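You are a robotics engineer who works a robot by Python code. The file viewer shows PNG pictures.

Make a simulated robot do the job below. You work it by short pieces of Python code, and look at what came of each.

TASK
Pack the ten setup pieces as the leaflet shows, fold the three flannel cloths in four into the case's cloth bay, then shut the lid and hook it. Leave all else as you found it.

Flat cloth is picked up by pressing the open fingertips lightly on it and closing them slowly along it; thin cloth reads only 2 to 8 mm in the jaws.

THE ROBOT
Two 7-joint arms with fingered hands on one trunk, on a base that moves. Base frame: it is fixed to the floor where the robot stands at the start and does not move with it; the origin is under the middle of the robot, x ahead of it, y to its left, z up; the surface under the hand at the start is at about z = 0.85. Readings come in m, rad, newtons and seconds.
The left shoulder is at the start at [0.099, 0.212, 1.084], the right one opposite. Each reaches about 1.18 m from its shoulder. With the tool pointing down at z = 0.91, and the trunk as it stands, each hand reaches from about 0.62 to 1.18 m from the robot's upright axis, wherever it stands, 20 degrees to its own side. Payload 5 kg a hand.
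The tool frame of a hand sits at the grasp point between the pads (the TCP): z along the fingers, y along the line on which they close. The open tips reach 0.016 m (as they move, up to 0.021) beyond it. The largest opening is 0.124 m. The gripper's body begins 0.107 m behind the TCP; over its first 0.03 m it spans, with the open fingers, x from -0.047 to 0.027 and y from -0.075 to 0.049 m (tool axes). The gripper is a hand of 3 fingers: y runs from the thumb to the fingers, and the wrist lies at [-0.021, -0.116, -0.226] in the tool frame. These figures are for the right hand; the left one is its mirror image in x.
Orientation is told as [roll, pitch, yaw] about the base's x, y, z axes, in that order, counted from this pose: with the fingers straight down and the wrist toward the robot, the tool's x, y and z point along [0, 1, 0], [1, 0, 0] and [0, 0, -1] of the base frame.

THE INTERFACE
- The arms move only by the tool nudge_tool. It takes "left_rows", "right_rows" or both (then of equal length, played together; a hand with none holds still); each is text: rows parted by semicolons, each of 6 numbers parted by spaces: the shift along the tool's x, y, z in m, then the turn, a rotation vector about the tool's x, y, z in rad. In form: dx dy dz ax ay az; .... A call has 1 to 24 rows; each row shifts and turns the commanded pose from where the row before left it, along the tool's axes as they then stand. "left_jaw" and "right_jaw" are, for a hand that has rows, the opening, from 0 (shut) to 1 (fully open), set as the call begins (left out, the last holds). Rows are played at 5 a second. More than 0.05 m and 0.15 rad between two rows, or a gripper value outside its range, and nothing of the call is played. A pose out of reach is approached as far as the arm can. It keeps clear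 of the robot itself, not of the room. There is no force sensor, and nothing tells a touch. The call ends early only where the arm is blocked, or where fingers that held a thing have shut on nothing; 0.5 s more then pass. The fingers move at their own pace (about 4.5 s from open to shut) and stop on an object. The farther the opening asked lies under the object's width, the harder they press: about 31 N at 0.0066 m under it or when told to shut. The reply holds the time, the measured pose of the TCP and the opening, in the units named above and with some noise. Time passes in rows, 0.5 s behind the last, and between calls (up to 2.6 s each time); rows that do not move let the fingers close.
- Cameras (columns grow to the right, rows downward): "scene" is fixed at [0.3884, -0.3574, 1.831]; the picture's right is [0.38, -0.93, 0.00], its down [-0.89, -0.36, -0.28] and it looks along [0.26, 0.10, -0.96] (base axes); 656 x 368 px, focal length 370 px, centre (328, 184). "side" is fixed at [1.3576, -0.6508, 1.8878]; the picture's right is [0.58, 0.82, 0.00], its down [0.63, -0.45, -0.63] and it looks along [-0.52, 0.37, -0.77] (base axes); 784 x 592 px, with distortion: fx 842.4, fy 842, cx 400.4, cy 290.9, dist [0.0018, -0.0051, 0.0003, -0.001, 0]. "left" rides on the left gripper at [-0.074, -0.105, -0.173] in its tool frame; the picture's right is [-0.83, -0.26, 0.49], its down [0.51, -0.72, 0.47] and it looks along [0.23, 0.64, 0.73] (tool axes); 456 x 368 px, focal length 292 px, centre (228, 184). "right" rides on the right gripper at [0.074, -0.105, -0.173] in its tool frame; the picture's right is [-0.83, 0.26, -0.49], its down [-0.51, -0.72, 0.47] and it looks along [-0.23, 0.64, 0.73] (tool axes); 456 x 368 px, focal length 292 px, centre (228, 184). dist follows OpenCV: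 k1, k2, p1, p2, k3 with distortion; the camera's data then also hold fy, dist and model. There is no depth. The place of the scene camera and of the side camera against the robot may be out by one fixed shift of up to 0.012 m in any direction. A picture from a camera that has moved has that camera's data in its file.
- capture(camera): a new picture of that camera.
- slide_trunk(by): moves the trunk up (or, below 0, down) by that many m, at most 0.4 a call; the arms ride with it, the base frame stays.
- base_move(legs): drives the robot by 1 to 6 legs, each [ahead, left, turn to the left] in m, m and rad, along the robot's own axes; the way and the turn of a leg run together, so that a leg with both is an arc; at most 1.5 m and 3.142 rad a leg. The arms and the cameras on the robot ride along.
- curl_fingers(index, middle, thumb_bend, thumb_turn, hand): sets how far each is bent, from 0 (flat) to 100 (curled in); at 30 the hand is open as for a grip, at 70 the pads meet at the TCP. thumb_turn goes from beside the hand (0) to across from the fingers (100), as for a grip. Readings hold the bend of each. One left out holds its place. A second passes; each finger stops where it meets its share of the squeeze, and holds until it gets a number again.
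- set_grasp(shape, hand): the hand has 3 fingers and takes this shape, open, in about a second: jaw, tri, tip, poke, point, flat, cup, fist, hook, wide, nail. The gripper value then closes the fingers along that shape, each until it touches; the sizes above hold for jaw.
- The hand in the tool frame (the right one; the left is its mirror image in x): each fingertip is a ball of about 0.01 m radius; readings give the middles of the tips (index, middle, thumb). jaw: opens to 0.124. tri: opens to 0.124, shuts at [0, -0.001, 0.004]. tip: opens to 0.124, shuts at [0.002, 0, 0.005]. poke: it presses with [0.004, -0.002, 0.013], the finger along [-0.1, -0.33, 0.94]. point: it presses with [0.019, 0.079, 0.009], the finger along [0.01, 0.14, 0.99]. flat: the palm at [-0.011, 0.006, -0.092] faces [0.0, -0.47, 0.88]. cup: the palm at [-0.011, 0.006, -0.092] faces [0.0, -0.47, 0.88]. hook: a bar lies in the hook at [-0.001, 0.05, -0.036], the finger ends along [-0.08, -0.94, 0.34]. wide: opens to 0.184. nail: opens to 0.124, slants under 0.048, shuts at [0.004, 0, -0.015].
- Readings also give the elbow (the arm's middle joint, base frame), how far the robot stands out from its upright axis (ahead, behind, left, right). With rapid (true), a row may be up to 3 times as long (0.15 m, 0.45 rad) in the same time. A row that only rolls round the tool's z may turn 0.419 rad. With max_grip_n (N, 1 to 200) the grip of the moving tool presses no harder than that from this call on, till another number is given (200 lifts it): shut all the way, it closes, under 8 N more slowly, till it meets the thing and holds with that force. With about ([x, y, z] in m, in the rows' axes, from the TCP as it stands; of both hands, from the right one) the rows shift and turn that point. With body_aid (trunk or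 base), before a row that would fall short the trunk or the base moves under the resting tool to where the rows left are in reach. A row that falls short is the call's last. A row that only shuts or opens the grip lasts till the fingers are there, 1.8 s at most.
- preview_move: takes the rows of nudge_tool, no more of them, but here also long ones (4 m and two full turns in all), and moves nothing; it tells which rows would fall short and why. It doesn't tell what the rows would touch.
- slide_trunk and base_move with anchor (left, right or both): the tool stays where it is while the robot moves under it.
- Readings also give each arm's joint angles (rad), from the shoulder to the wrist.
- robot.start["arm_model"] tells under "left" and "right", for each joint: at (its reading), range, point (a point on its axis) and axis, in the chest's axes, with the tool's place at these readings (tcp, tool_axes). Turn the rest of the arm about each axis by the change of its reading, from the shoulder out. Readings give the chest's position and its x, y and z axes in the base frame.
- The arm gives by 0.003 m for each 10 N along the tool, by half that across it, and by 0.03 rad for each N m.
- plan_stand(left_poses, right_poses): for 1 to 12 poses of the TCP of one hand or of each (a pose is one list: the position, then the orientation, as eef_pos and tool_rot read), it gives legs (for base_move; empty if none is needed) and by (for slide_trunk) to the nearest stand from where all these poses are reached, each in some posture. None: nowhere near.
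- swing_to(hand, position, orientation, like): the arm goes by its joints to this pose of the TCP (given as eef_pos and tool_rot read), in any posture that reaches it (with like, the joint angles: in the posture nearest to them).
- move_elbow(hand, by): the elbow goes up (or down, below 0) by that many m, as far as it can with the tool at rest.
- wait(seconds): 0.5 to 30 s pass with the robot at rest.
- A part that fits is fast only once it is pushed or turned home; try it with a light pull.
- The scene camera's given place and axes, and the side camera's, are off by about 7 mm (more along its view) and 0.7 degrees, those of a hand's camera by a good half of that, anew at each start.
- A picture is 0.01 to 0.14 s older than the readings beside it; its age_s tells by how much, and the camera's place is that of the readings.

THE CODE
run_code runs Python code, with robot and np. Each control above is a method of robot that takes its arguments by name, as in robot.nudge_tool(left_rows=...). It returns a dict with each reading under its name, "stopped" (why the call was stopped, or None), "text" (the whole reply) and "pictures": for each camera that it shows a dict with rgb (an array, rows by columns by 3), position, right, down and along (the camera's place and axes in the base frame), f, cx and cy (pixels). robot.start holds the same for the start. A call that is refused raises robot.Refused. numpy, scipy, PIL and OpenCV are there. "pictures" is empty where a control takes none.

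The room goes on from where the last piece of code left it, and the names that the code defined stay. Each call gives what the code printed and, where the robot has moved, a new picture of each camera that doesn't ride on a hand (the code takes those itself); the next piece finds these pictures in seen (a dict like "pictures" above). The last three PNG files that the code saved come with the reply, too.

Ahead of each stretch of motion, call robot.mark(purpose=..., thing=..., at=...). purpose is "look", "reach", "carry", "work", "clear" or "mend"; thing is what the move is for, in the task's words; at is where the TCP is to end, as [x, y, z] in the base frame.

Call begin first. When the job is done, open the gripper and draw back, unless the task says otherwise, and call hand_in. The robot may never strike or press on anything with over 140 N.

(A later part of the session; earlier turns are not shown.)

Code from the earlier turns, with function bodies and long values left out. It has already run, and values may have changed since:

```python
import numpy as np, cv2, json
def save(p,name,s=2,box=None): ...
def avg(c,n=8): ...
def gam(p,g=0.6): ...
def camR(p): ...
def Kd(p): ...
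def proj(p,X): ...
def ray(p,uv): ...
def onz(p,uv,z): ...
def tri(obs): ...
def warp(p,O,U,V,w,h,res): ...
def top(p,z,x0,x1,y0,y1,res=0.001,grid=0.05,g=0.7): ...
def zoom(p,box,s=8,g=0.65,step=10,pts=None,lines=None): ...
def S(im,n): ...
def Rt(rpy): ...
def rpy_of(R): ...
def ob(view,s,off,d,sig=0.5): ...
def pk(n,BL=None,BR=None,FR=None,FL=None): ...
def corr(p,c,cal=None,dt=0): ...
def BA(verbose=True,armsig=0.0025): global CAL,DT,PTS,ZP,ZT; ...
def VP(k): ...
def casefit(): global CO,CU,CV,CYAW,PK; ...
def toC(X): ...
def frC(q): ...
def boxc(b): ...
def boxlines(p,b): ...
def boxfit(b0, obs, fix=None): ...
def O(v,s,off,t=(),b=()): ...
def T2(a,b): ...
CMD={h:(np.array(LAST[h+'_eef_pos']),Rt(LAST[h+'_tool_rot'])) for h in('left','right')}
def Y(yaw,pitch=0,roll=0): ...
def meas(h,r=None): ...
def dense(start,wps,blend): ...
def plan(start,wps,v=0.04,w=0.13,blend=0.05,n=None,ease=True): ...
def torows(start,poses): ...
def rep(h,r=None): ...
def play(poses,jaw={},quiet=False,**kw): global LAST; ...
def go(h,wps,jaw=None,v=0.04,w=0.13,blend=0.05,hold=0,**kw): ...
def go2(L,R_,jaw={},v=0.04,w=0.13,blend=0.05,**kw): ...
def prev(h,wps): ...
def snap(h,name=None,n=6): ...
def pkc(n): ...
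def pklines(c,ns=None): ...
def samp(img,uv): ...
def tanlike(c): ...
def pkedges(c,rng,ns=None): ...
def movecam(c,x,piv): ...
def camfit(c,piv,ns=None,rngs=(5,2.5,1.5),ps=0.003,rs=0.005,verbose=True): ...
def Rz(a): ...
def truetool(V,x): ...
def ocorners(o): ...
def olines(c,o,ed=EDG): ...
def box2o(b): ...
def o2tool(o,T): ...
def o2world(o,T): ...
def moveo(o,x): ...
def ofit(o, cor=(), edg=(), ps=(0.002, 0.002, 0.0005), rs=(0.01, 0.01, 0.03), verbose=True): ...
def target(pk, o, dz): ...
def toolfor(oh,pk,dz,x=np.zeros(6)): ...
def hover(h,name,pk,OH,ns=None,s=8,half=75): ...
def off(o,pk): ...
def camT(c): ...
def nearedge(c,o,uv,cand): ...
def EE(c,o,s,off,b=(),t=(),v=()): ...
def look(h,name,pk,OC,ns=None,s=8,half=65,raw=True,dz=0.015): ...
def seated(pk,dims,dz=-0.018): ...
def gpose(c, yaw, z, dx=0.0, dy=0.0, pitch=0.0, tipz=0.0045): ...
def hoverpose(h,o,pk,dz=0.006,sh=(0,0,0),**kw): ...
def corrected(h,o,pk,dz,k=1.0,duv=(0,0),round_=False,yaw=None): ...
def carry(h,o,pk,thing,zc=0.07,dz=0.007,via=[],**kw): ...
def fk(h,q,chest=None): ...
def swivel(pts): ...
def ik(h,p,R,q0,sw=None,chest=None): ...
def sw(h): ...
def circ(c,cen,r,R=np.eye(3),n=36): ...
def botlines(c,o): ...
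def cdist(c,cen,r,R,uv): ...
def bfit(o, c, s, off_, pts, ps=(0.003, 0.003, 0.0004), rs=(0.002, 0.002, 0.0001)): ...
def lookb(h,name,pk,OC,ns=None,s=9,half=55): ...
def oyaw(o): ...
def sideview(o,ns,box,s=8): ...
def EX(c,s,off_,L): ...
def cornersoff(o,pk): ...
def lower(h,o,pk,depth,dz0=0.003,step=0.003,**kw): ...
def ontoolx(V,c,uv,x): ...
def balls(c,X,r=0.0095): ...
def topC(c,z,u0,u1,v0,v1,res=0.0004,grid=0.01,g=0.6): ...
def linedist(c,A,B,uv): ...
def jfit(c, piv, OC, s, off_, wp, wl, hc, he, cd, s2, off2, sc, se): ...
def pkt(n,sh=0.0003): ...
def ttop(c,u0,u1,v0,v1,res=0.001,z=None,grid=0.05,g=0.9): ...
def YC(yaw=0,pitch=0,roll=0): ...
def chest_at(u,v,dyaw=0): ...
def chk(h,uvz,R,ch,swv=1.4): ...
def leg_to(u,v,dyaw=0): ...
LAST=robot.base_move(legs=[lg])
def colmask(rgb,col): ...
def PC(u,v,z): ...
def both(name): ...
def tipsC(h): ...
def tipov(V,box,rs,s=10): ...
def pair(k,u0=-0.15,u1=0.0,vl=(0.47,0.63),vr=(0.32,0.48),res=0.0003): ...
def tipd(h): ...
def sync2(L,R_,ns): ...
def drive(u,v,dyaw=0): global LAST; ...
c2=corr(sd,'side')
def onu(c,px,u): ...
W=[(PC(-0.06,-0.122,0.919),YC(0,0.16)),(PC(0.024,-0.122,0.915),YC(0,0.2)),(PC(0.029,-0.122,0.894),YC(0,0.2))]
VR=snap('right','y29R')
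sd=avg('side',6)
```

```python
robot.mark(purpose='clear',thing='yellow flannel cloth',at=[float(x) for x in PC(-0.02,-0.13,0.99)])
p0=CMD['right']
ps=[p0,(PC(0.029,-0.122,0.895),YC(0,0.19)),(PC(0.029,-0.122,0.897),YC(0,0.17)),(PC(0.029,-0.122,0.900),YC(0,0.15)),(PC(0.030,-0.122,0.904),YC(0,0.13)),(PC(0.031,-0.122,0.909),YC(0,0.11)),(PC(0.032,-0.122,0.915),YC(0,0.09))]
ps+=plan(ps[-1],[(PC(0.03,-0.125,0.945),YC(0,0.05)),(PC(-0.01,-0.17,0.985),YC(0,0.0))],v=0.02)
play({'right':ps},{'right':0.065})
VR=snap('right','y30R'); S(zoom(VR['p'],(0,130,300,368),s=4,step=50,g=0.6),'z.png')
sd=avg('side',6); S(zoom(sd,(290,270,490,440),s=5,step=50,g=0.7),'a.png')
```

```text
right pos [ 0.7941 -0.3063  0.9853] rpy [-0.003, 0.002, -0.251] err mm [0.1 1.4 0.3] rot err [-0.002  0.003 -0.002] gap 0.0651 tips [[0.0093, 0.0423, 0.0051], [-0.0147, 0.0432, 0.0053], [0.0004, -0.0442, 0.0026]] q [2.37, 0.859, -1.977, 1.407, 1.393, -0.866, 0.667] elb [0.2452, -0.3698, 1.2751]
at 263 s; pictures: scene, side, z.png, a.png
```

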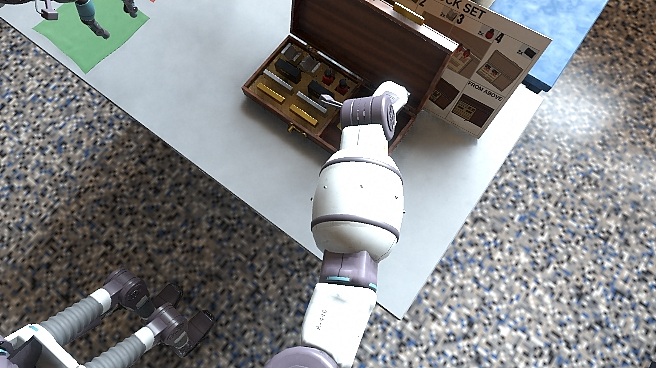

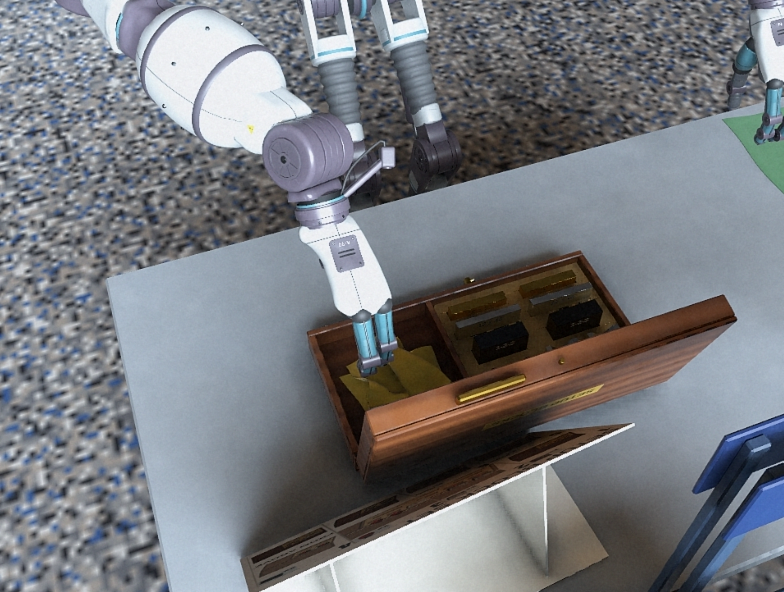

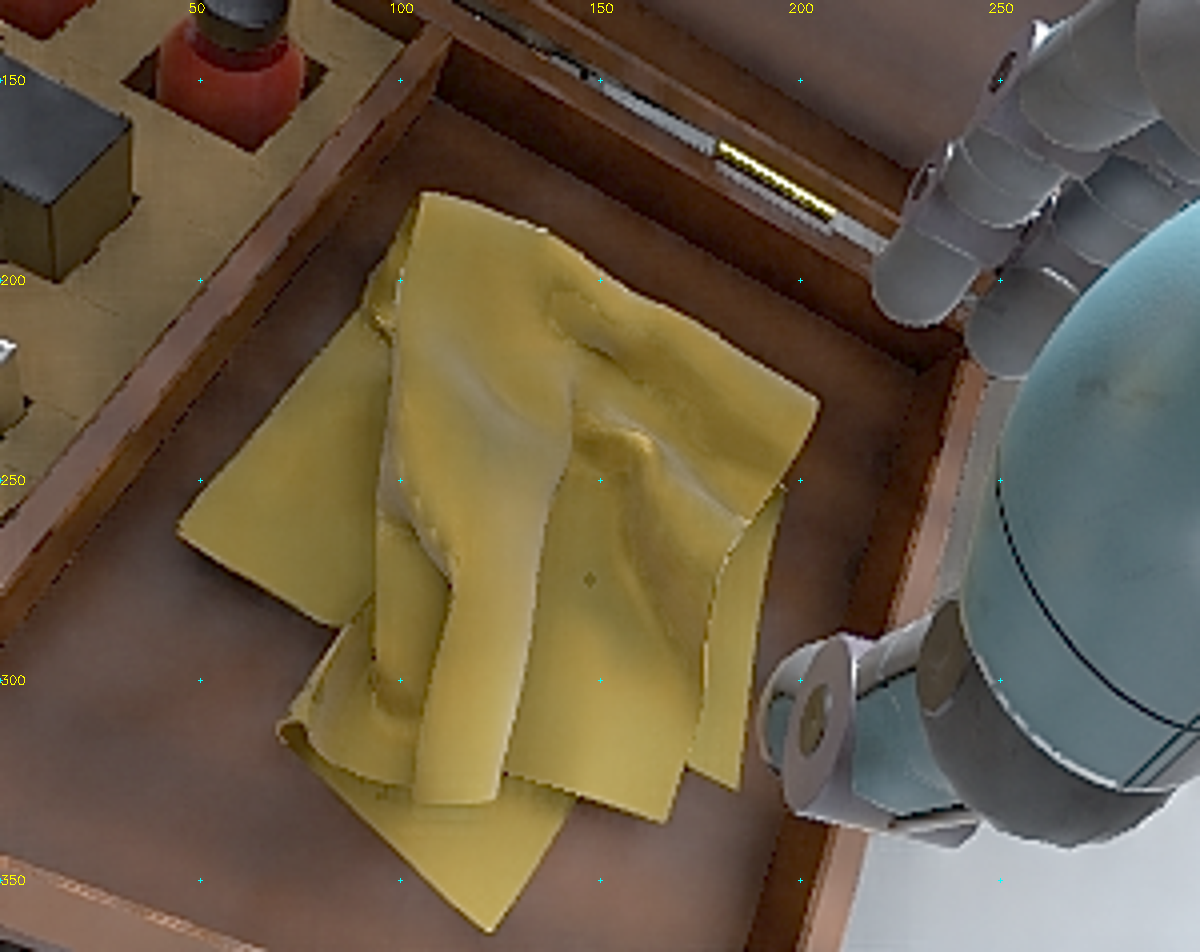

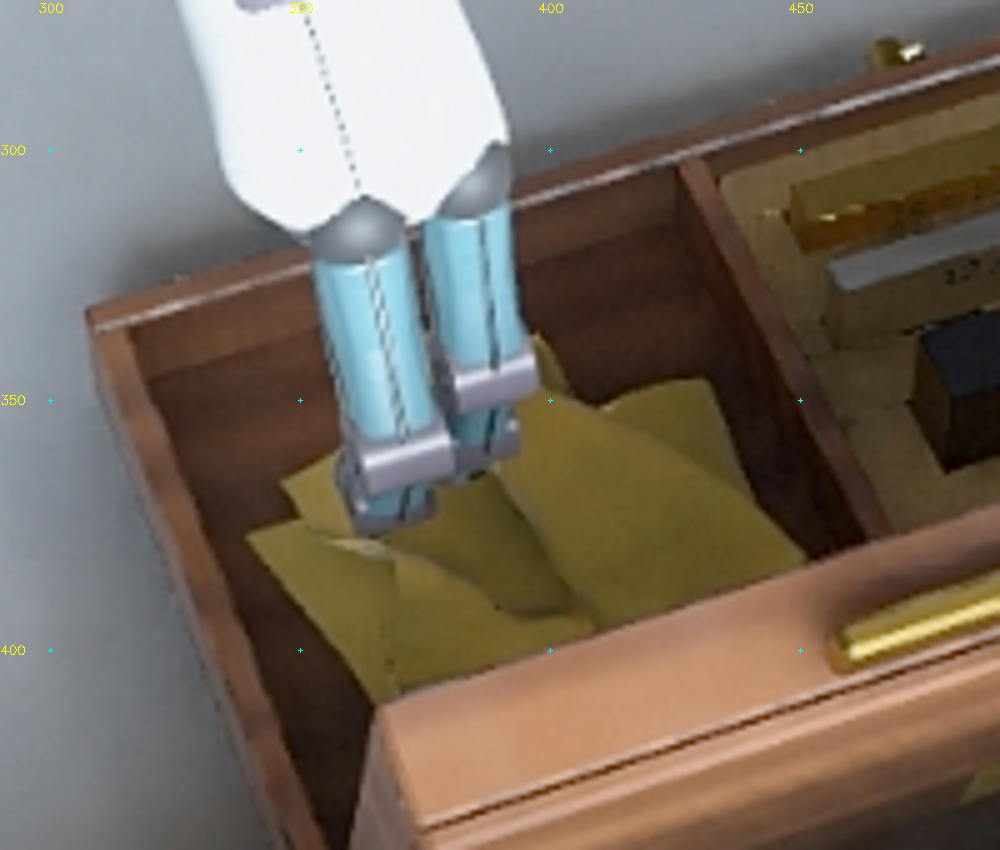

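```python
cR=corr(VR['p'],'right')
S(topC(cR,0.866,-0.11,0.11,-0.23,-0.03,res=0.00022,grid=0.01,g=0.6),'b.png')
c2=corr(sd,'side')
for nm,a,b in(('c1',(339.5,377.5),(184.5,327.5)),('c2',(346,366),(166.5,335.5)),('c3',(431,345.5),(44.5,262)),('c4',(397,337),(69,313))):
    X,r=tri([(c2,a),(cR,b)]); print(nm,toC(X).round(3),r)
```

```text
c1 [-0.039 -0.201  0.858] [array([-0.3, -0.1]), array([-0.2, -0.3])]
c2 [-0.052 -0.186  0.861] [array([ 0., -0.]), array([0.1, 0.2])]
c3 [-0.039 -0.058  0.867] [array([-0. , -0.1]), array([0. , 0.1])]
c4 [-0.068 -0.099  0.871] [array([ 1. , -0.1]), array([1.4, 1.4])]
at 263 s; pictures: b.png
```

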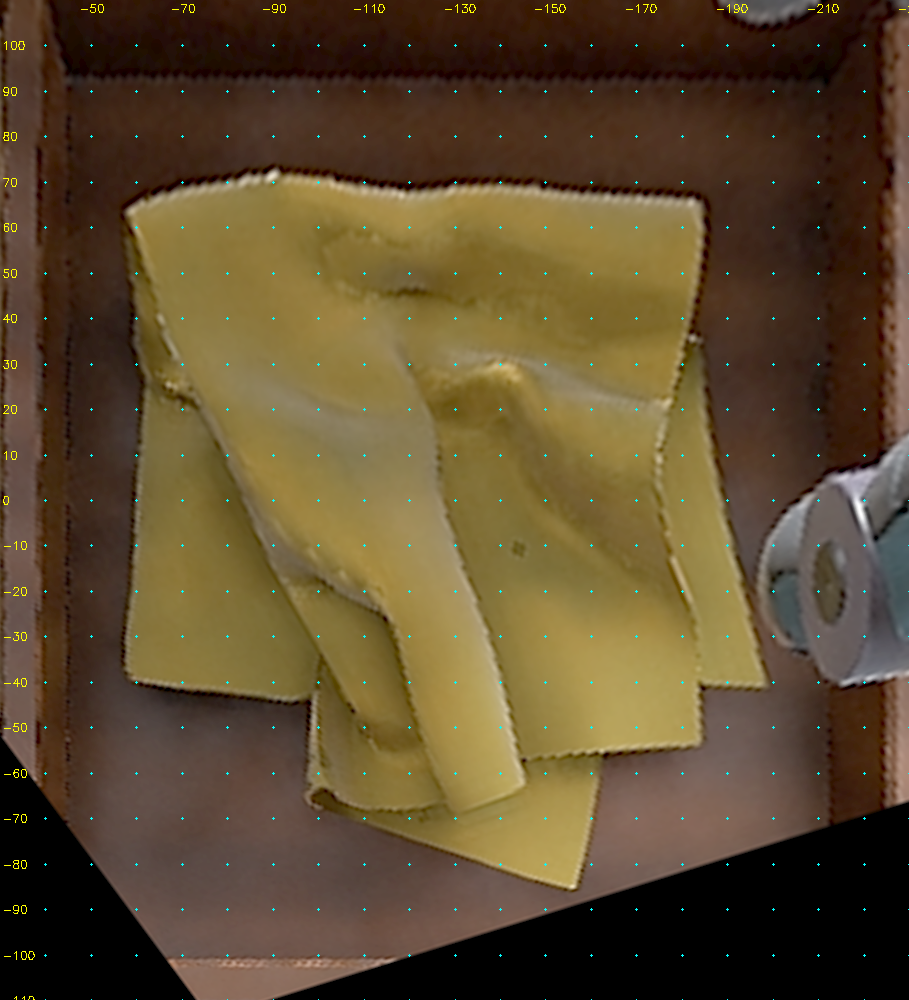

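```python
VY=VR
W=[(PC(-0.035,-0.135,0.965),YC(1.0,-0.03)),(PC(-0.04,-0.128,0.925),YC(1.6,-0.05))]
print(prev('right',W))
robot.mark(purpose='mend',thing='yellow flannel cloth: straighten its top half',at=[float(x) for x in PC(-0.04,-0.128,0.886)])
go('right',W,jaw=0.04,v=0.025,w=0.14); print(tipsC('right').round(4).tolist())
VR=snap('right','y31R'); S(zoom(VR['p'],(60,130,330,368),s=4,step=50,g=0.6),'z.png')
sd=avg('side',6); S(zoom(sd,(290,270,490,440),s=5,step=50,g=0.7),'a.png')
```

```text
every row is in reach
right fingertips at the last pose, as now bent (base frame): [[0.776, -0.215, 0.922], [0.8, -0.22, 0.922], [0.766, -0.301, 0.92]]
right pos [ 0.7759 -0.2586  0.9258] rpy [-0.006, -0.054, 1.353] err mm [0.7 1.  0.8] rot err [ 0.003 -0.007  0.002] gap 0.0408 tips [[0.0094, 0.0298, 0.005], [-0.0148, 0.0296, 0.0049], [0.0003, -0.0307, 0.0032]] q [2.026, 0.66, -1.548, 0.82, 2.241, -1.442, -1.508] elb [0.3319, -0.3129, 1.1691]
[[-0.0499, -0.0971, 0.9224], [-0.0257, -0.0966, 0.9226], [-0.0389, -0.1573, 0.9209]]
at 266 s; pictures: scene, side, z.png, a.png
```

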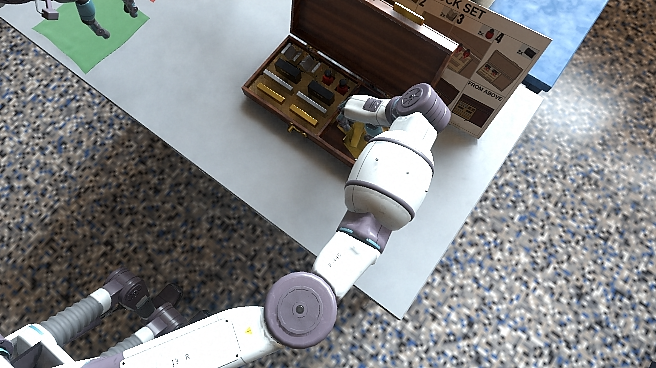

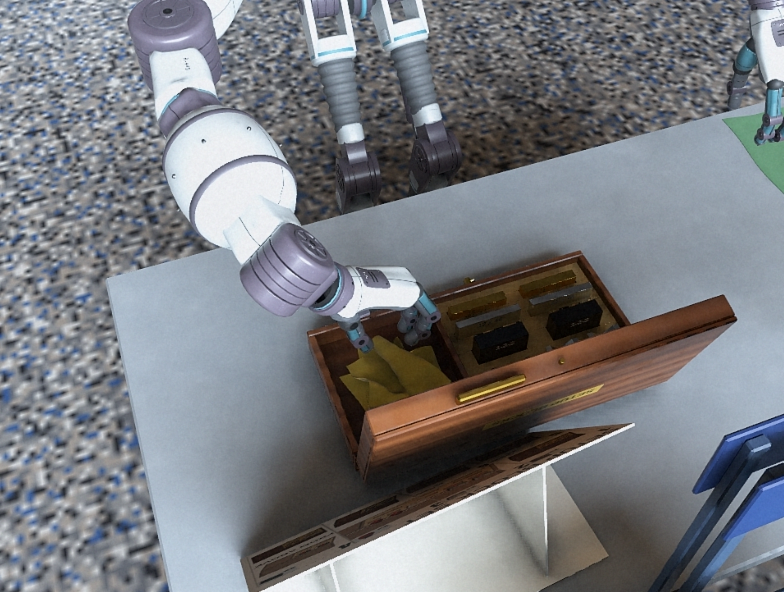

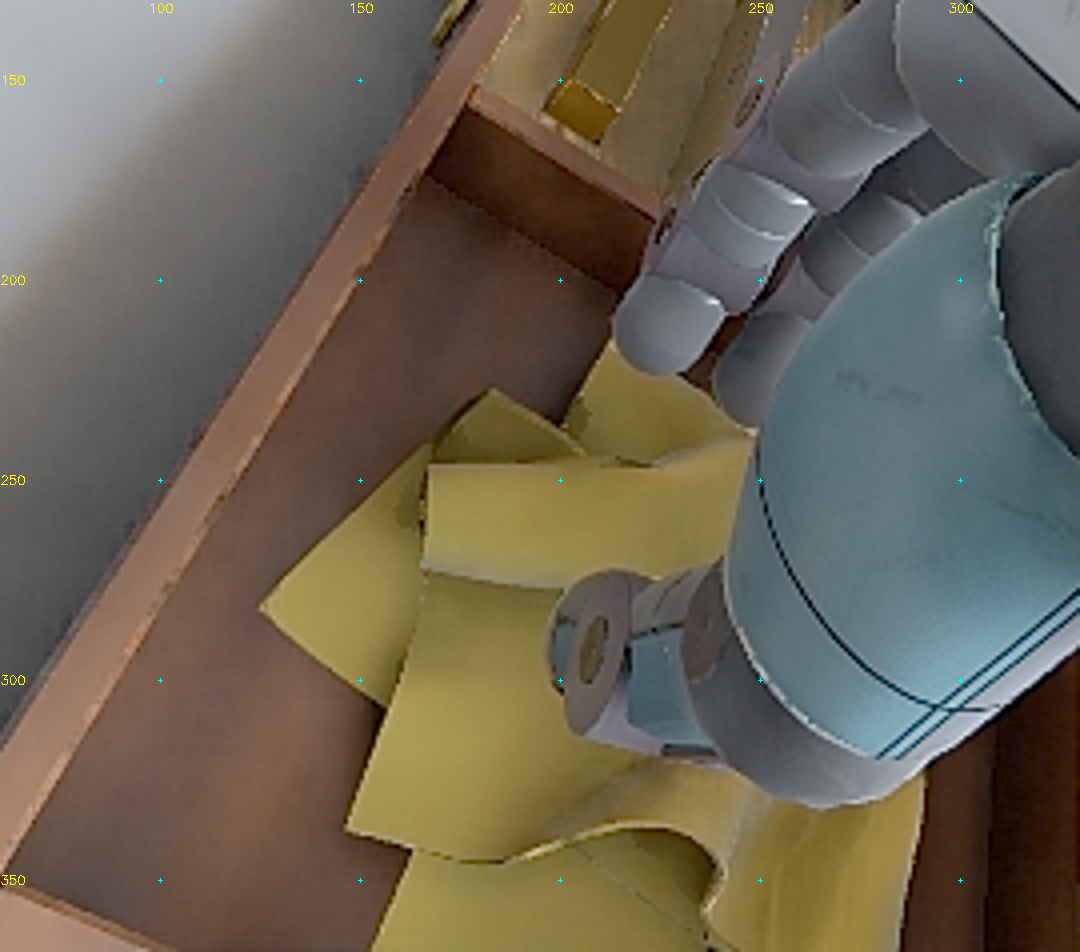

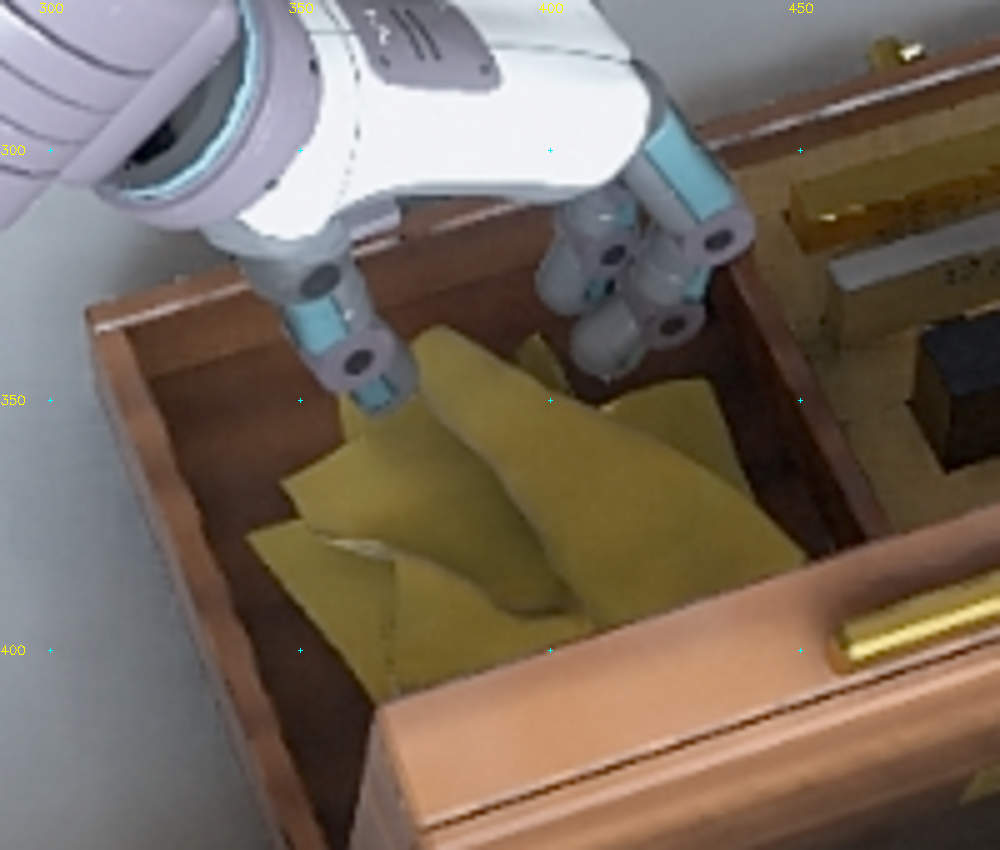

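```python
cA=corr(VY['p'],'right'); cB=corr(VR['p'],'right')
for nm,a,b in(('ridgeL',(103.5,330.5),(167.5,246)),('ridgeR',(124,330),(166,272)),('uturn',(70,313),(183,227.5)),('inner',(122.5,363),(125,282)),('outer',(166.5,335.5),(146.5,337.5)),('kink',(113,273),(223,246)),('kink2',(95,253),(248,238))):
    X,r=tri([(cA,a),(cB,b)]); print(nm,toC(X).round(3),r)
S(zoom(VR['p'],(110,200,260,350),s=7,step=10,g=0.8),'z.png')
S(zoom(VY['p'],(50,230,190,368),s=7,step=10,g=0.8),'a.png')
```

```text
ridgeL [-0.073 -0.127  0.885] [array([-0.7,  1.3]), array([1.1, 0.6])]
ridgeR [-0.065 -0.144  0.878] [array([-0., -0.]), array([-0.,  0.])]
uturn [-0.067 -0.098  0.874] [array([ 0.5, -0.8]), array([-0.6, -0.3])]
inner [-0.086 -0.157  0.86 ] [array([-0.7,  1.5]), array([1.3, 0.6])]
outer [-0.053 -0.186  0.86 ] [array([-0.5,  1. ]), array([1.2, 0.6])]
kink [-0.034 -0.111  0.9  ] [array([-0.5,  0.6]), array([0.7, 0.3])]
kink2 [-0.02  -0.092  0.901] [array([ 4.4, -4.9]), array([-5. , -2.8])]
at 266 s; pictures: z.png, a.png
```

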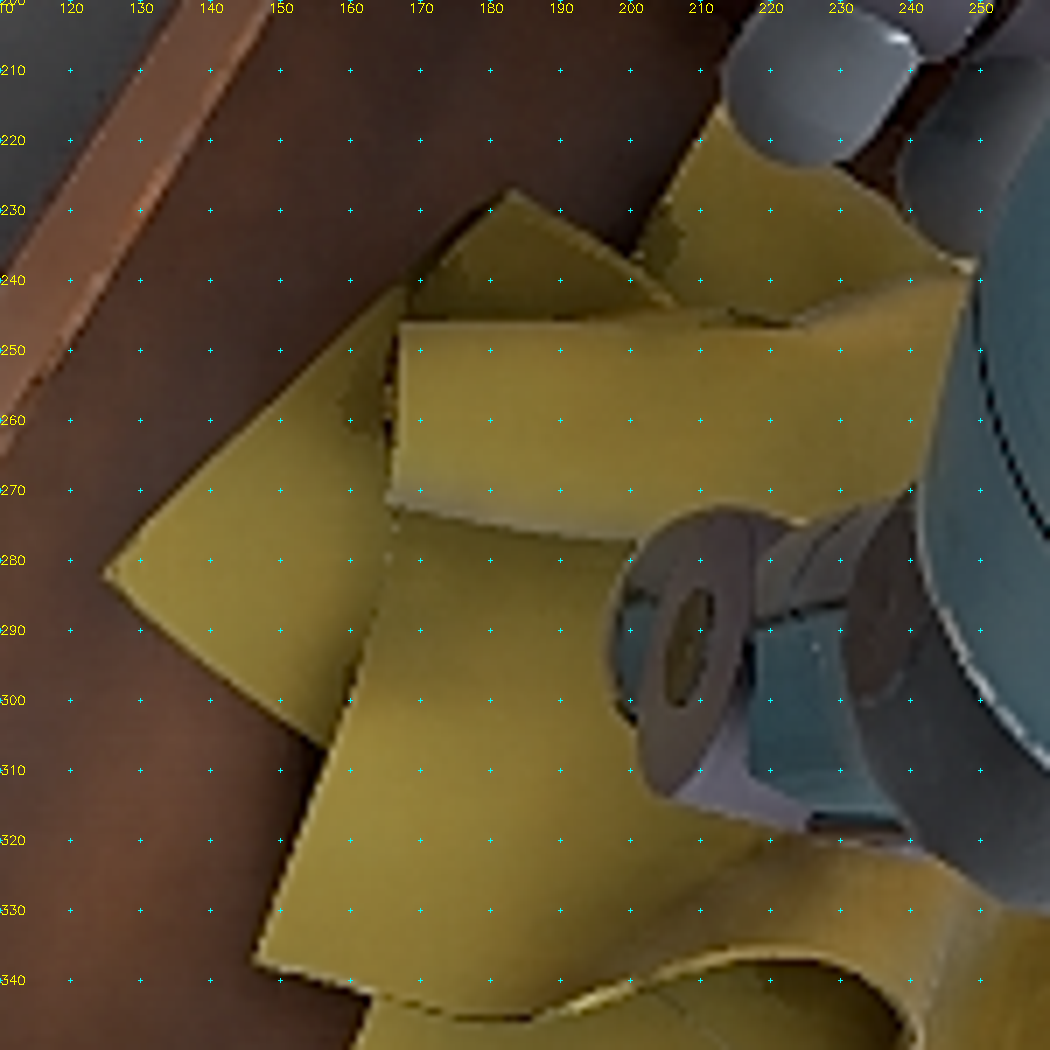

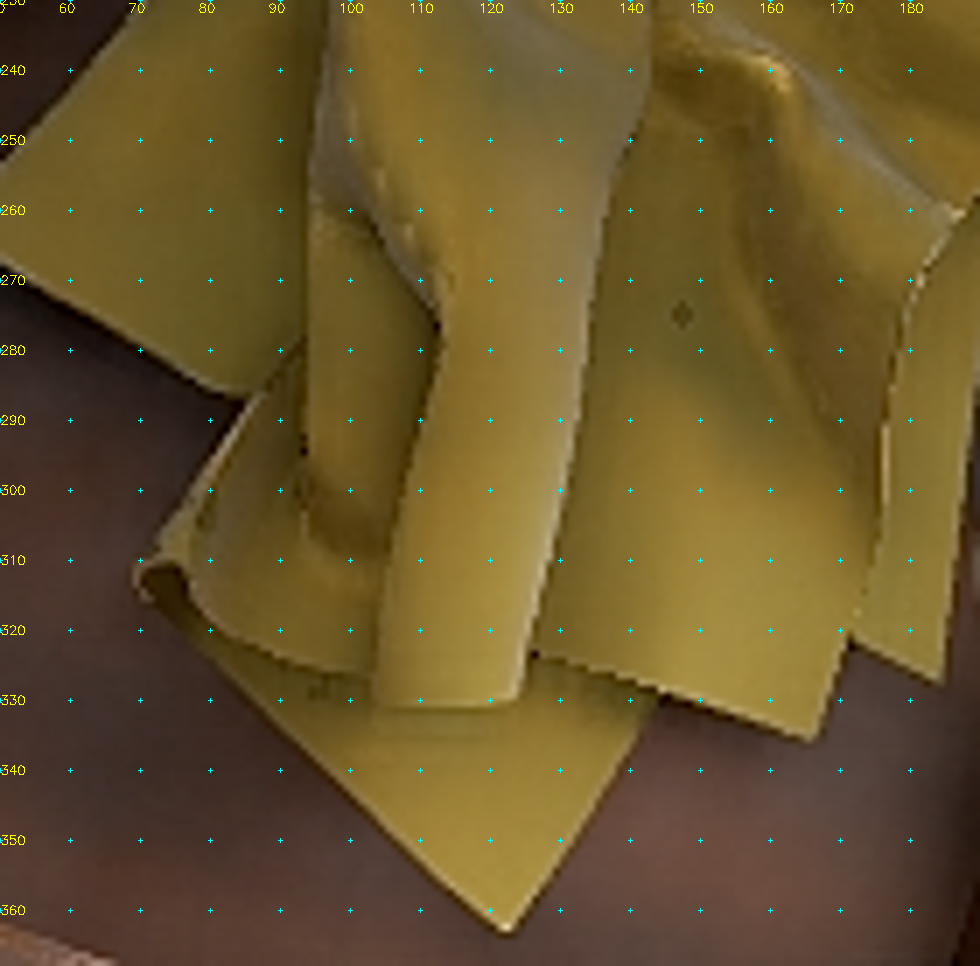

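```python
g=(PC(-0.049,-0.124,0.8855),YC(1.68,-0.11))
W2=[(PC(-0.049,-0.115,0.903),YC(1.62,-0.15)),(PC(-0.05,-0.068,0.908),YC(1.5,-0.22))]
print(prev('right',[g]+W2))
go('right',[(PC(-0.049,-0.124,0.912),YC(1.66,-0.1)),g],jaw=0.049,v=0.012,blend=0.01); print(tipsC('right').round(4).tolist())
V1=snap('right','y32R')
play({'right':[g]*8},{'right':0},max_grip_n=9); print(tipd('right'))
VR=snap('right','y33R'); S(np.hstack([np.array(zoom(V['p'],(110,170,290,368),s=3,step=50,g=0.6)) for V in(V1,VR)]),'z.png')
sd=avg('side',6); S(zoom(sd,(290,270,490,440),s=5,step=50,g=0.7),'a.png')
```

```text
every row is in reach
right fingertips at the last pose, as now bent (base frame): [[0.782, -0.166, 0.91], [0.805, -0.174, 0.91], [0.772, -0.226, 0.898]]
right pos [ 0.7679 -0.2531  0.8857] rpy [0.0, -0.112, 1.433] err mm [0.4 0.4 0.2] rot err [ 0.002 -0.     0.002] gap 0.0477 tips [[0.0089, 0.034, 0.005], [-0.0147, 0.0336, 0.0047], [-0.0004, -0.0354, 0.0028]] q [1.967, 0.634, -1.538, 0.756, 2.292, -1.484, -1.635] elb [0.3389, -0.3039, 1.1459]
[[-0.0614, -0.0904, 0.8845], [-0.0379, -0.0882, 0.8848], [-0.0444, -0.1581, 0.879]]
right pos [ 0.768  -0.2529  0.886 ] rpy [0.0, -0.11, 1.433] err mm [0.5 0.6 0.5] rot err [ 0.    -0.     0.002] gap 0.0 tips [[0.0077, 0.0029, 0.0049], [-0.0146, 0.0002, 0.0057], [-0.001, -0.0146, 0.0053]] q [1.967, 0.634, -1.539, 0.757, 2.292, -1.484, -1.635] elb [0.3389, -0.3039, 1.1459]
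[0.0195 0.0201]
at 279 s; pictures: scene, side, z.png, a.png
```

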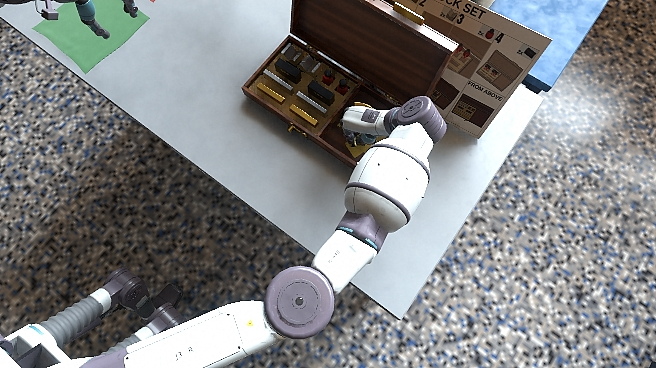

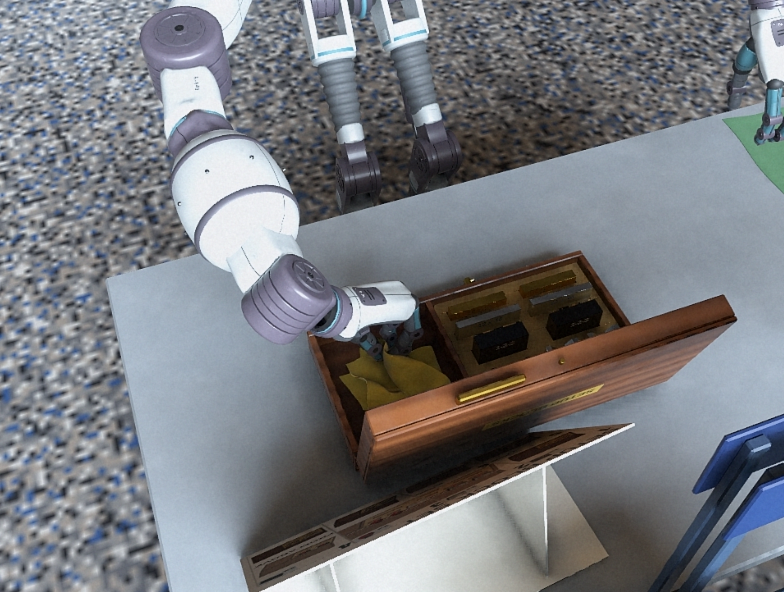

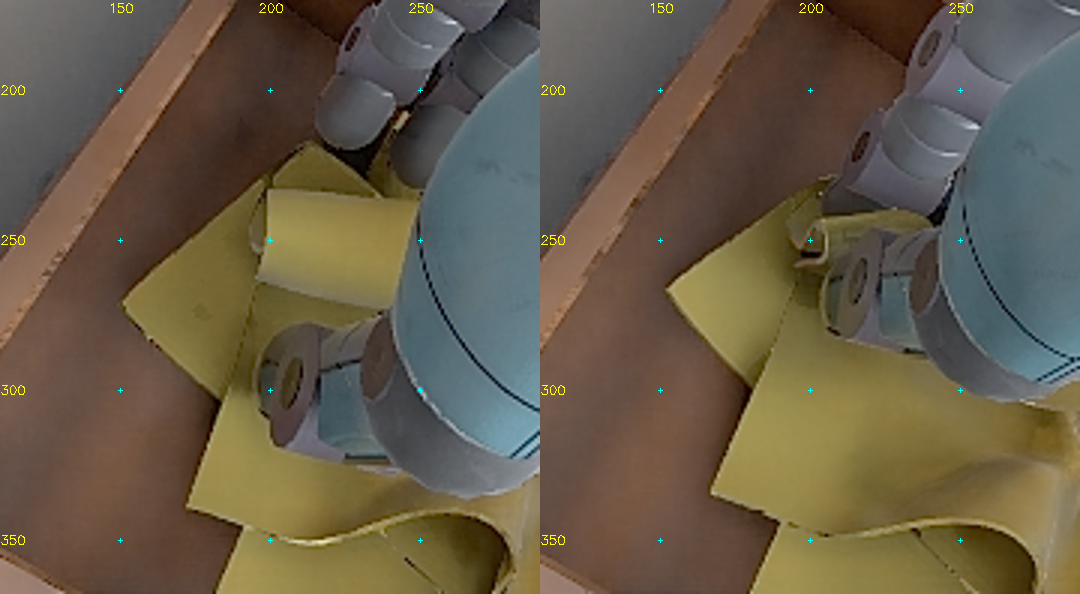

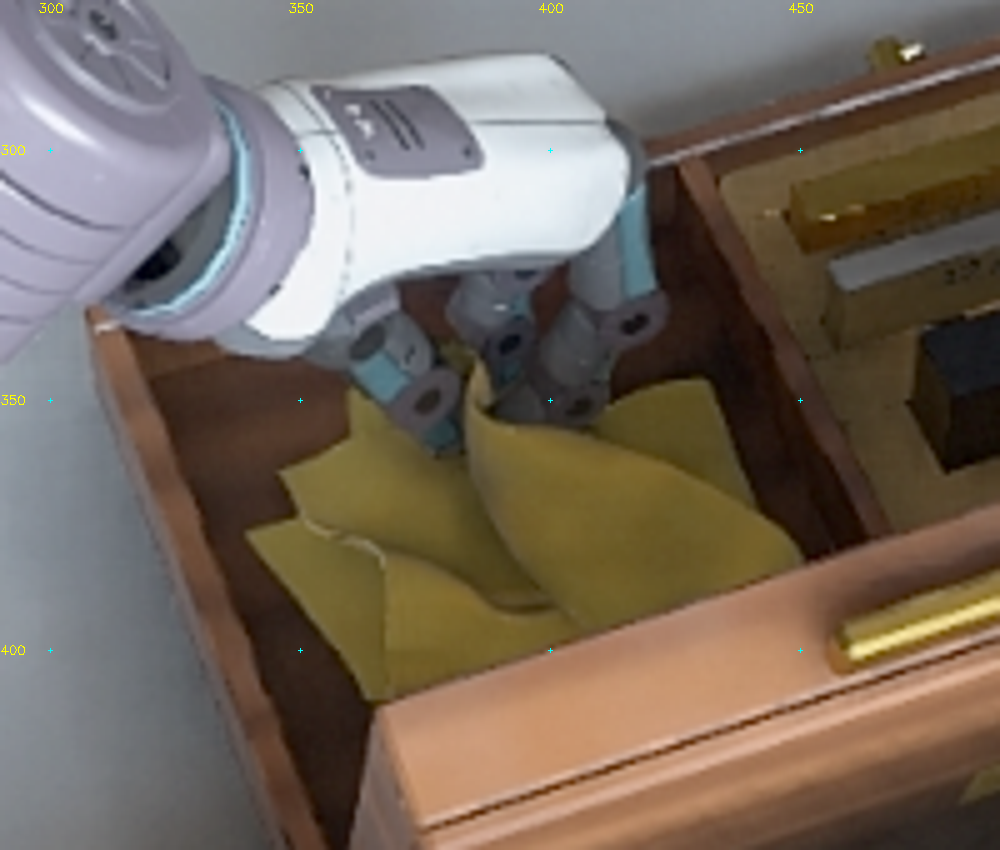

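```python
go('right',W2,v=0.012,blend=0.01); print(tipd('right'),tipsC('right').round(4).tolist())
VR=snap('right','y34R'); S(zoom(VR['p'],(60,130,330,368),s=4,step=50,g=0.6),'z.png')
sd=avg('side',6); S(zoom(sd,(290,270,490,440),s=5,step=50,g=0.7),'a.png')
```

```text
right pos [ 0.7811 -0.1986  0.9082] rpy [-0.003, -0.22, 1.253] err mm [0.7 0.4 0.2] rot err [-0.001 -0.003  0.002] gap 0.0 tips [[0.0077, 0.0029, 0.0049], [-0.0146, 0.0002, 0.0057], [-0.001, -0.0146, 0.0053]] q [1.95, 0.712, -1.499, 0.976, 2.347, -1.262, -1.419] elb [0.3101, -0.329, 1.1429]
[0.0195 0.0201] [[-0.0568, -0.063, 0.904], [-0.0347, -0.067, 0.9027], [-0.0493, -0.0806, 0.8998]]
at 285 s; pictures: scene, side, z.png, a.png
```

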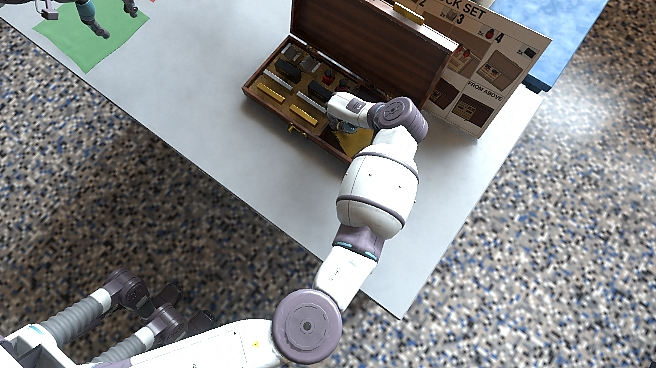

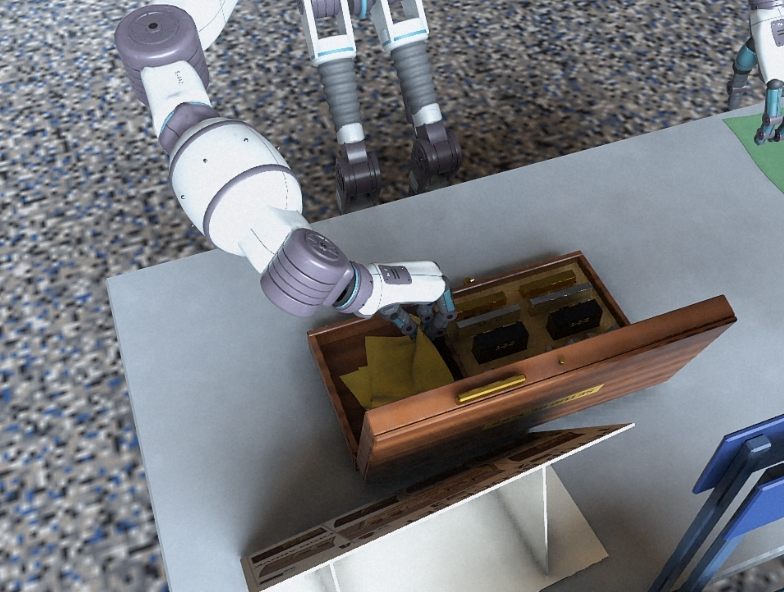

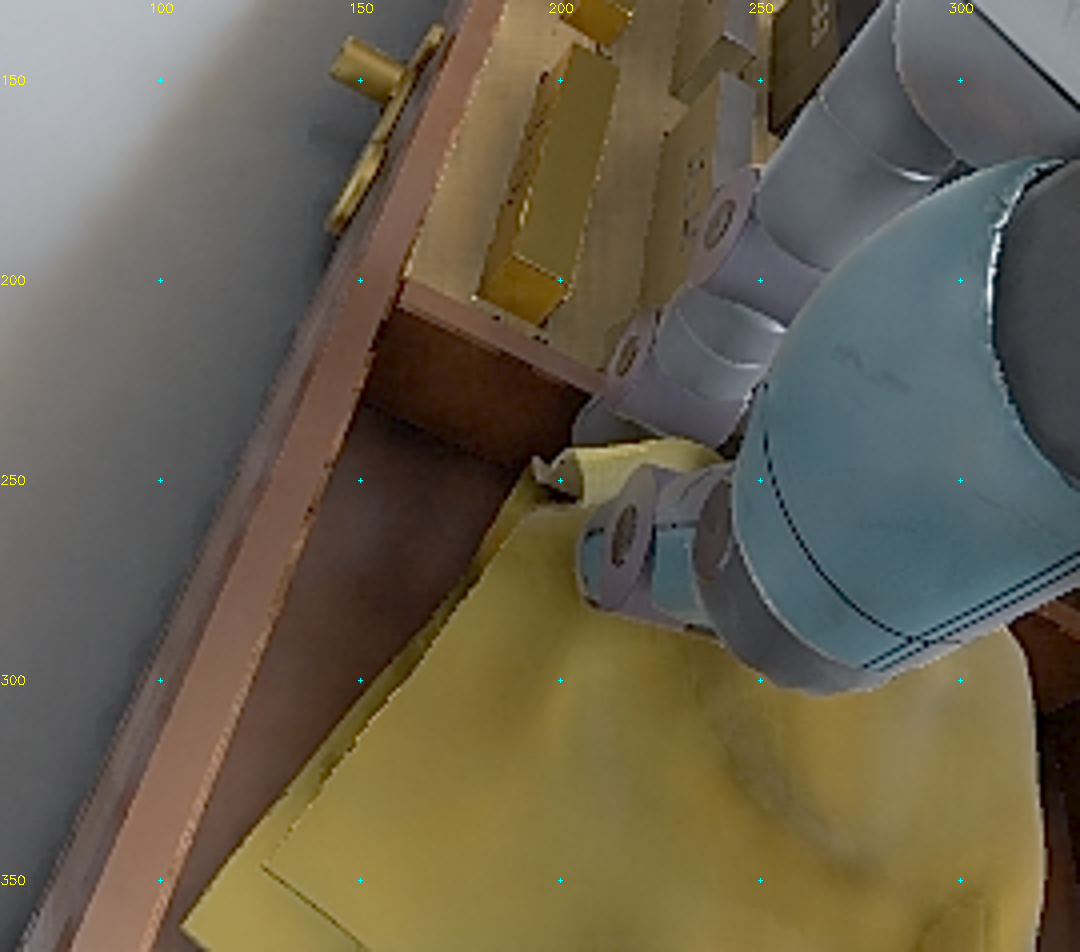

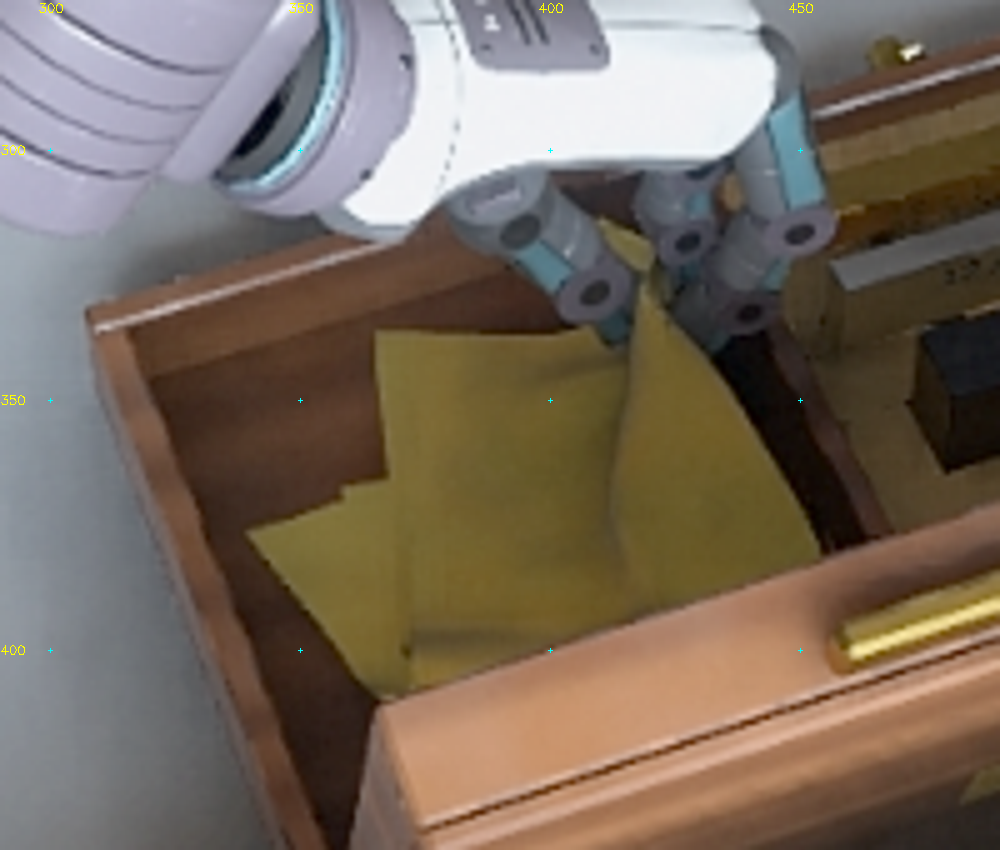

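```python
ps=plan(CMD['right'],[(PC(-0.05,-0.032,0.919),YC(1.5,-0.25))],n=7,ease=False)
ps+=plan(ps[-1],[(PC(-0.052,-0.035,0.945),YC(1.5,-0.27)),(PC(-0.058,-0.085,0.945),YC(1.55,-0.32))],v=0.016,blend=0.01)
print(prev('right',[ps[6],ps[-1]]))
play({'right':ps},{'right':0.06}); print(tipsC('right').round(4).tolist())
VR=snap('right','y35R'); S(zoom(VR['p'],(60,130,330,368),s=4,step=50,g=0.6),'z.png')
sd=avg('side',6); S(zoom(sd,(290,270,490,440),s=5,step=50,g=0.7),'a.png')
```

```text
every row is in reach
right fingertips at the last pose, as now bent (base frame): [[0.763, -0.206, 0.941], [0.784, -0.214, 0.941], [0.767, -0.225, 0.936]]
right pos [ 0.7685 -0.2119  0.9455] rpy [0.0, -0.321, 1.3] err mm [0.1 1.6 0.5] rot err [ 0.001 -0.    -0.001] gap 0.0597 tips [[0.0086, 0.04, 0.0054], [-0.0152, 0.0405, 0.0052], [-0.0002, -0.0408, 0.0034]] q [1.953, 0.735, -1.456, 0.941, 2.435, -1.36, -1.482] elb [0.302, -0.3359, 1.1471]
[[-0.0661, -0.0436, 0.953], [-0.0423, -0.0437, 0.9533], [-0.0589, -0.1211, 0.9294]]
at 288 s; pictures: scene, side, z.png, a.png
```

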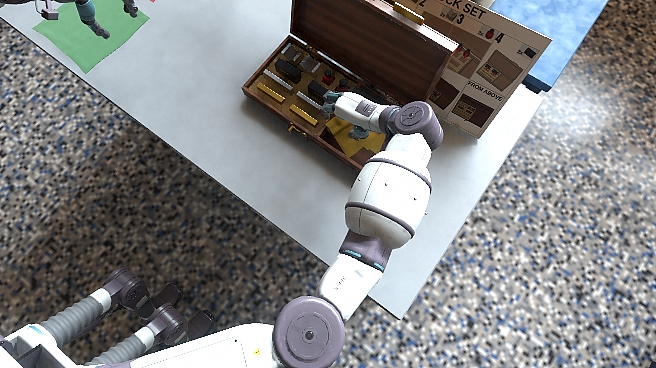

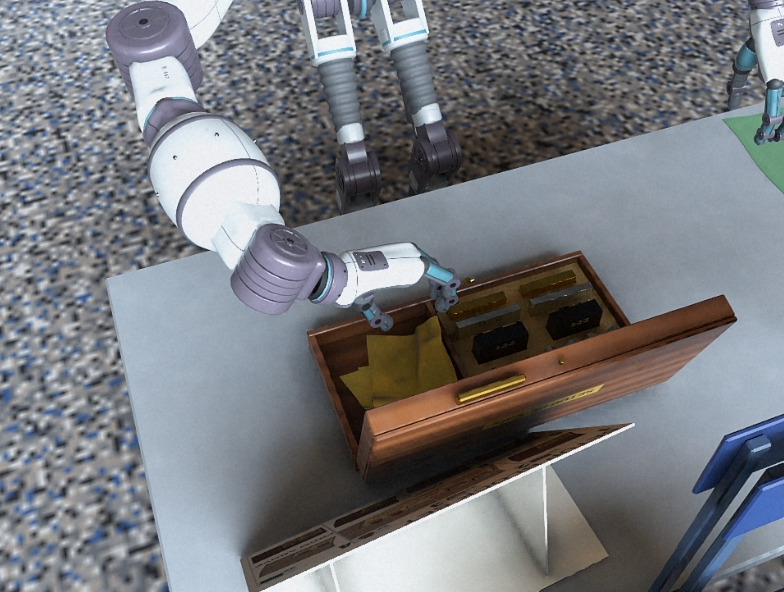

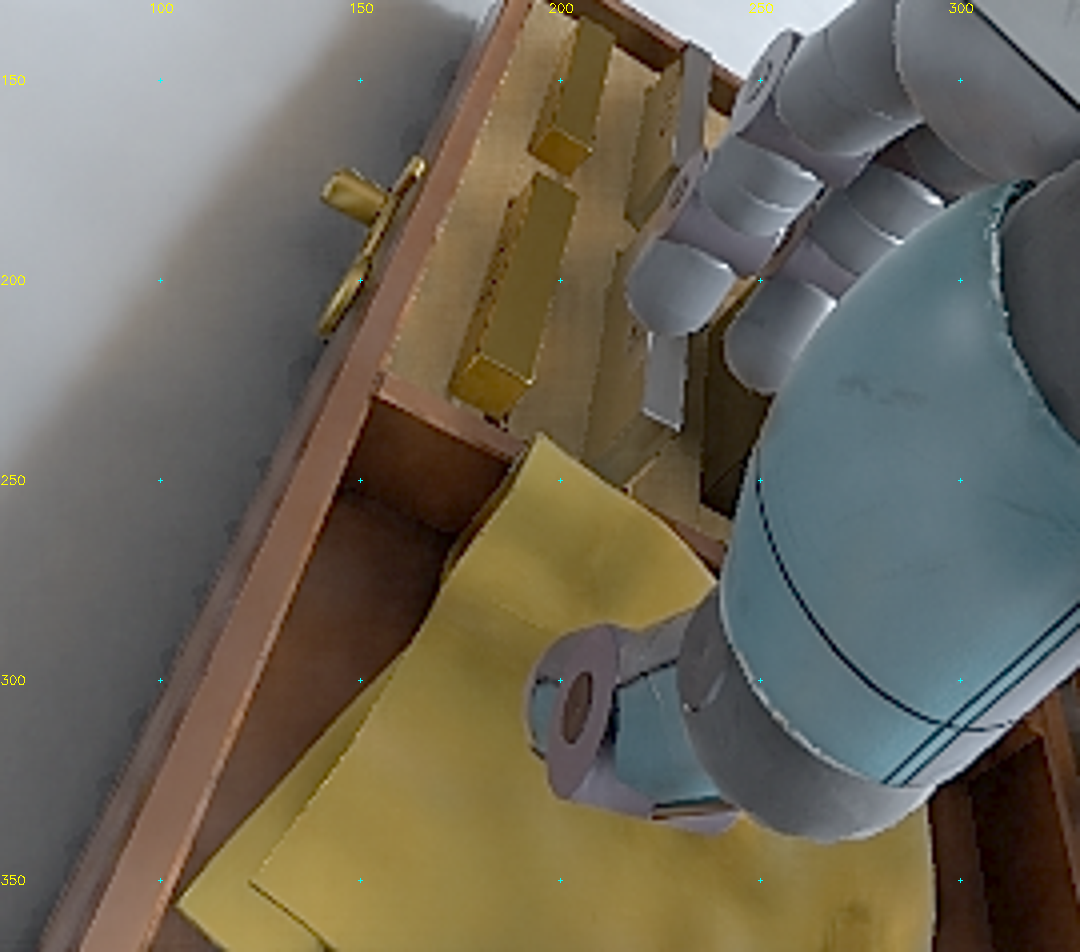

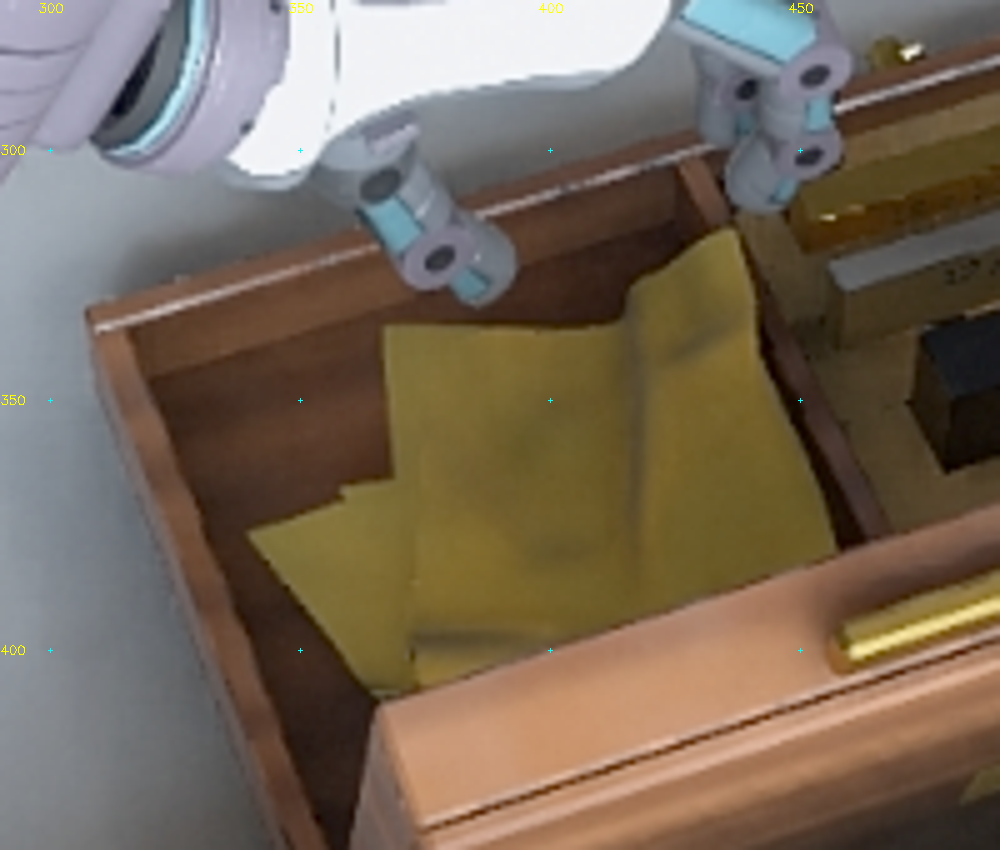

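```python
c2=corr(sd,'side'); cR=corr(VR['p'],'right')
for nm,a,b in(('inner',(367,335),(104,356.5)),('crease',(436,316),(195,238.5))):
    X,r=tri([(c2,a),(cR,b)]); print(nm,toC(X).round(3),r)
print('outer',toC(onz(cR,(122.5,351),0.863)).round(3))
S(np.hstack([np.array(topC(cR,0.864,-0.11,0.11,-0.23,-0.02,res=0.00035,grid=0.01,g=0.6)),np.array(topC(c2,0.864,-0.11,0.11,-0.23,-0.02,res=0.00035,grid=0.01,g=0.6))]),'b.png')
```

```text
inner [-0.097 -0.138  0.857] [array([-0.2,  0.1]), array([ 0.1, -0.4])]
crease [-0.067 -0.039  0.897] [array([ 0.2, -0.6]), array([0. , 0.9])]
outer [-0.088 -0.134  0.863]
at 288 s; pictures: b.png
```

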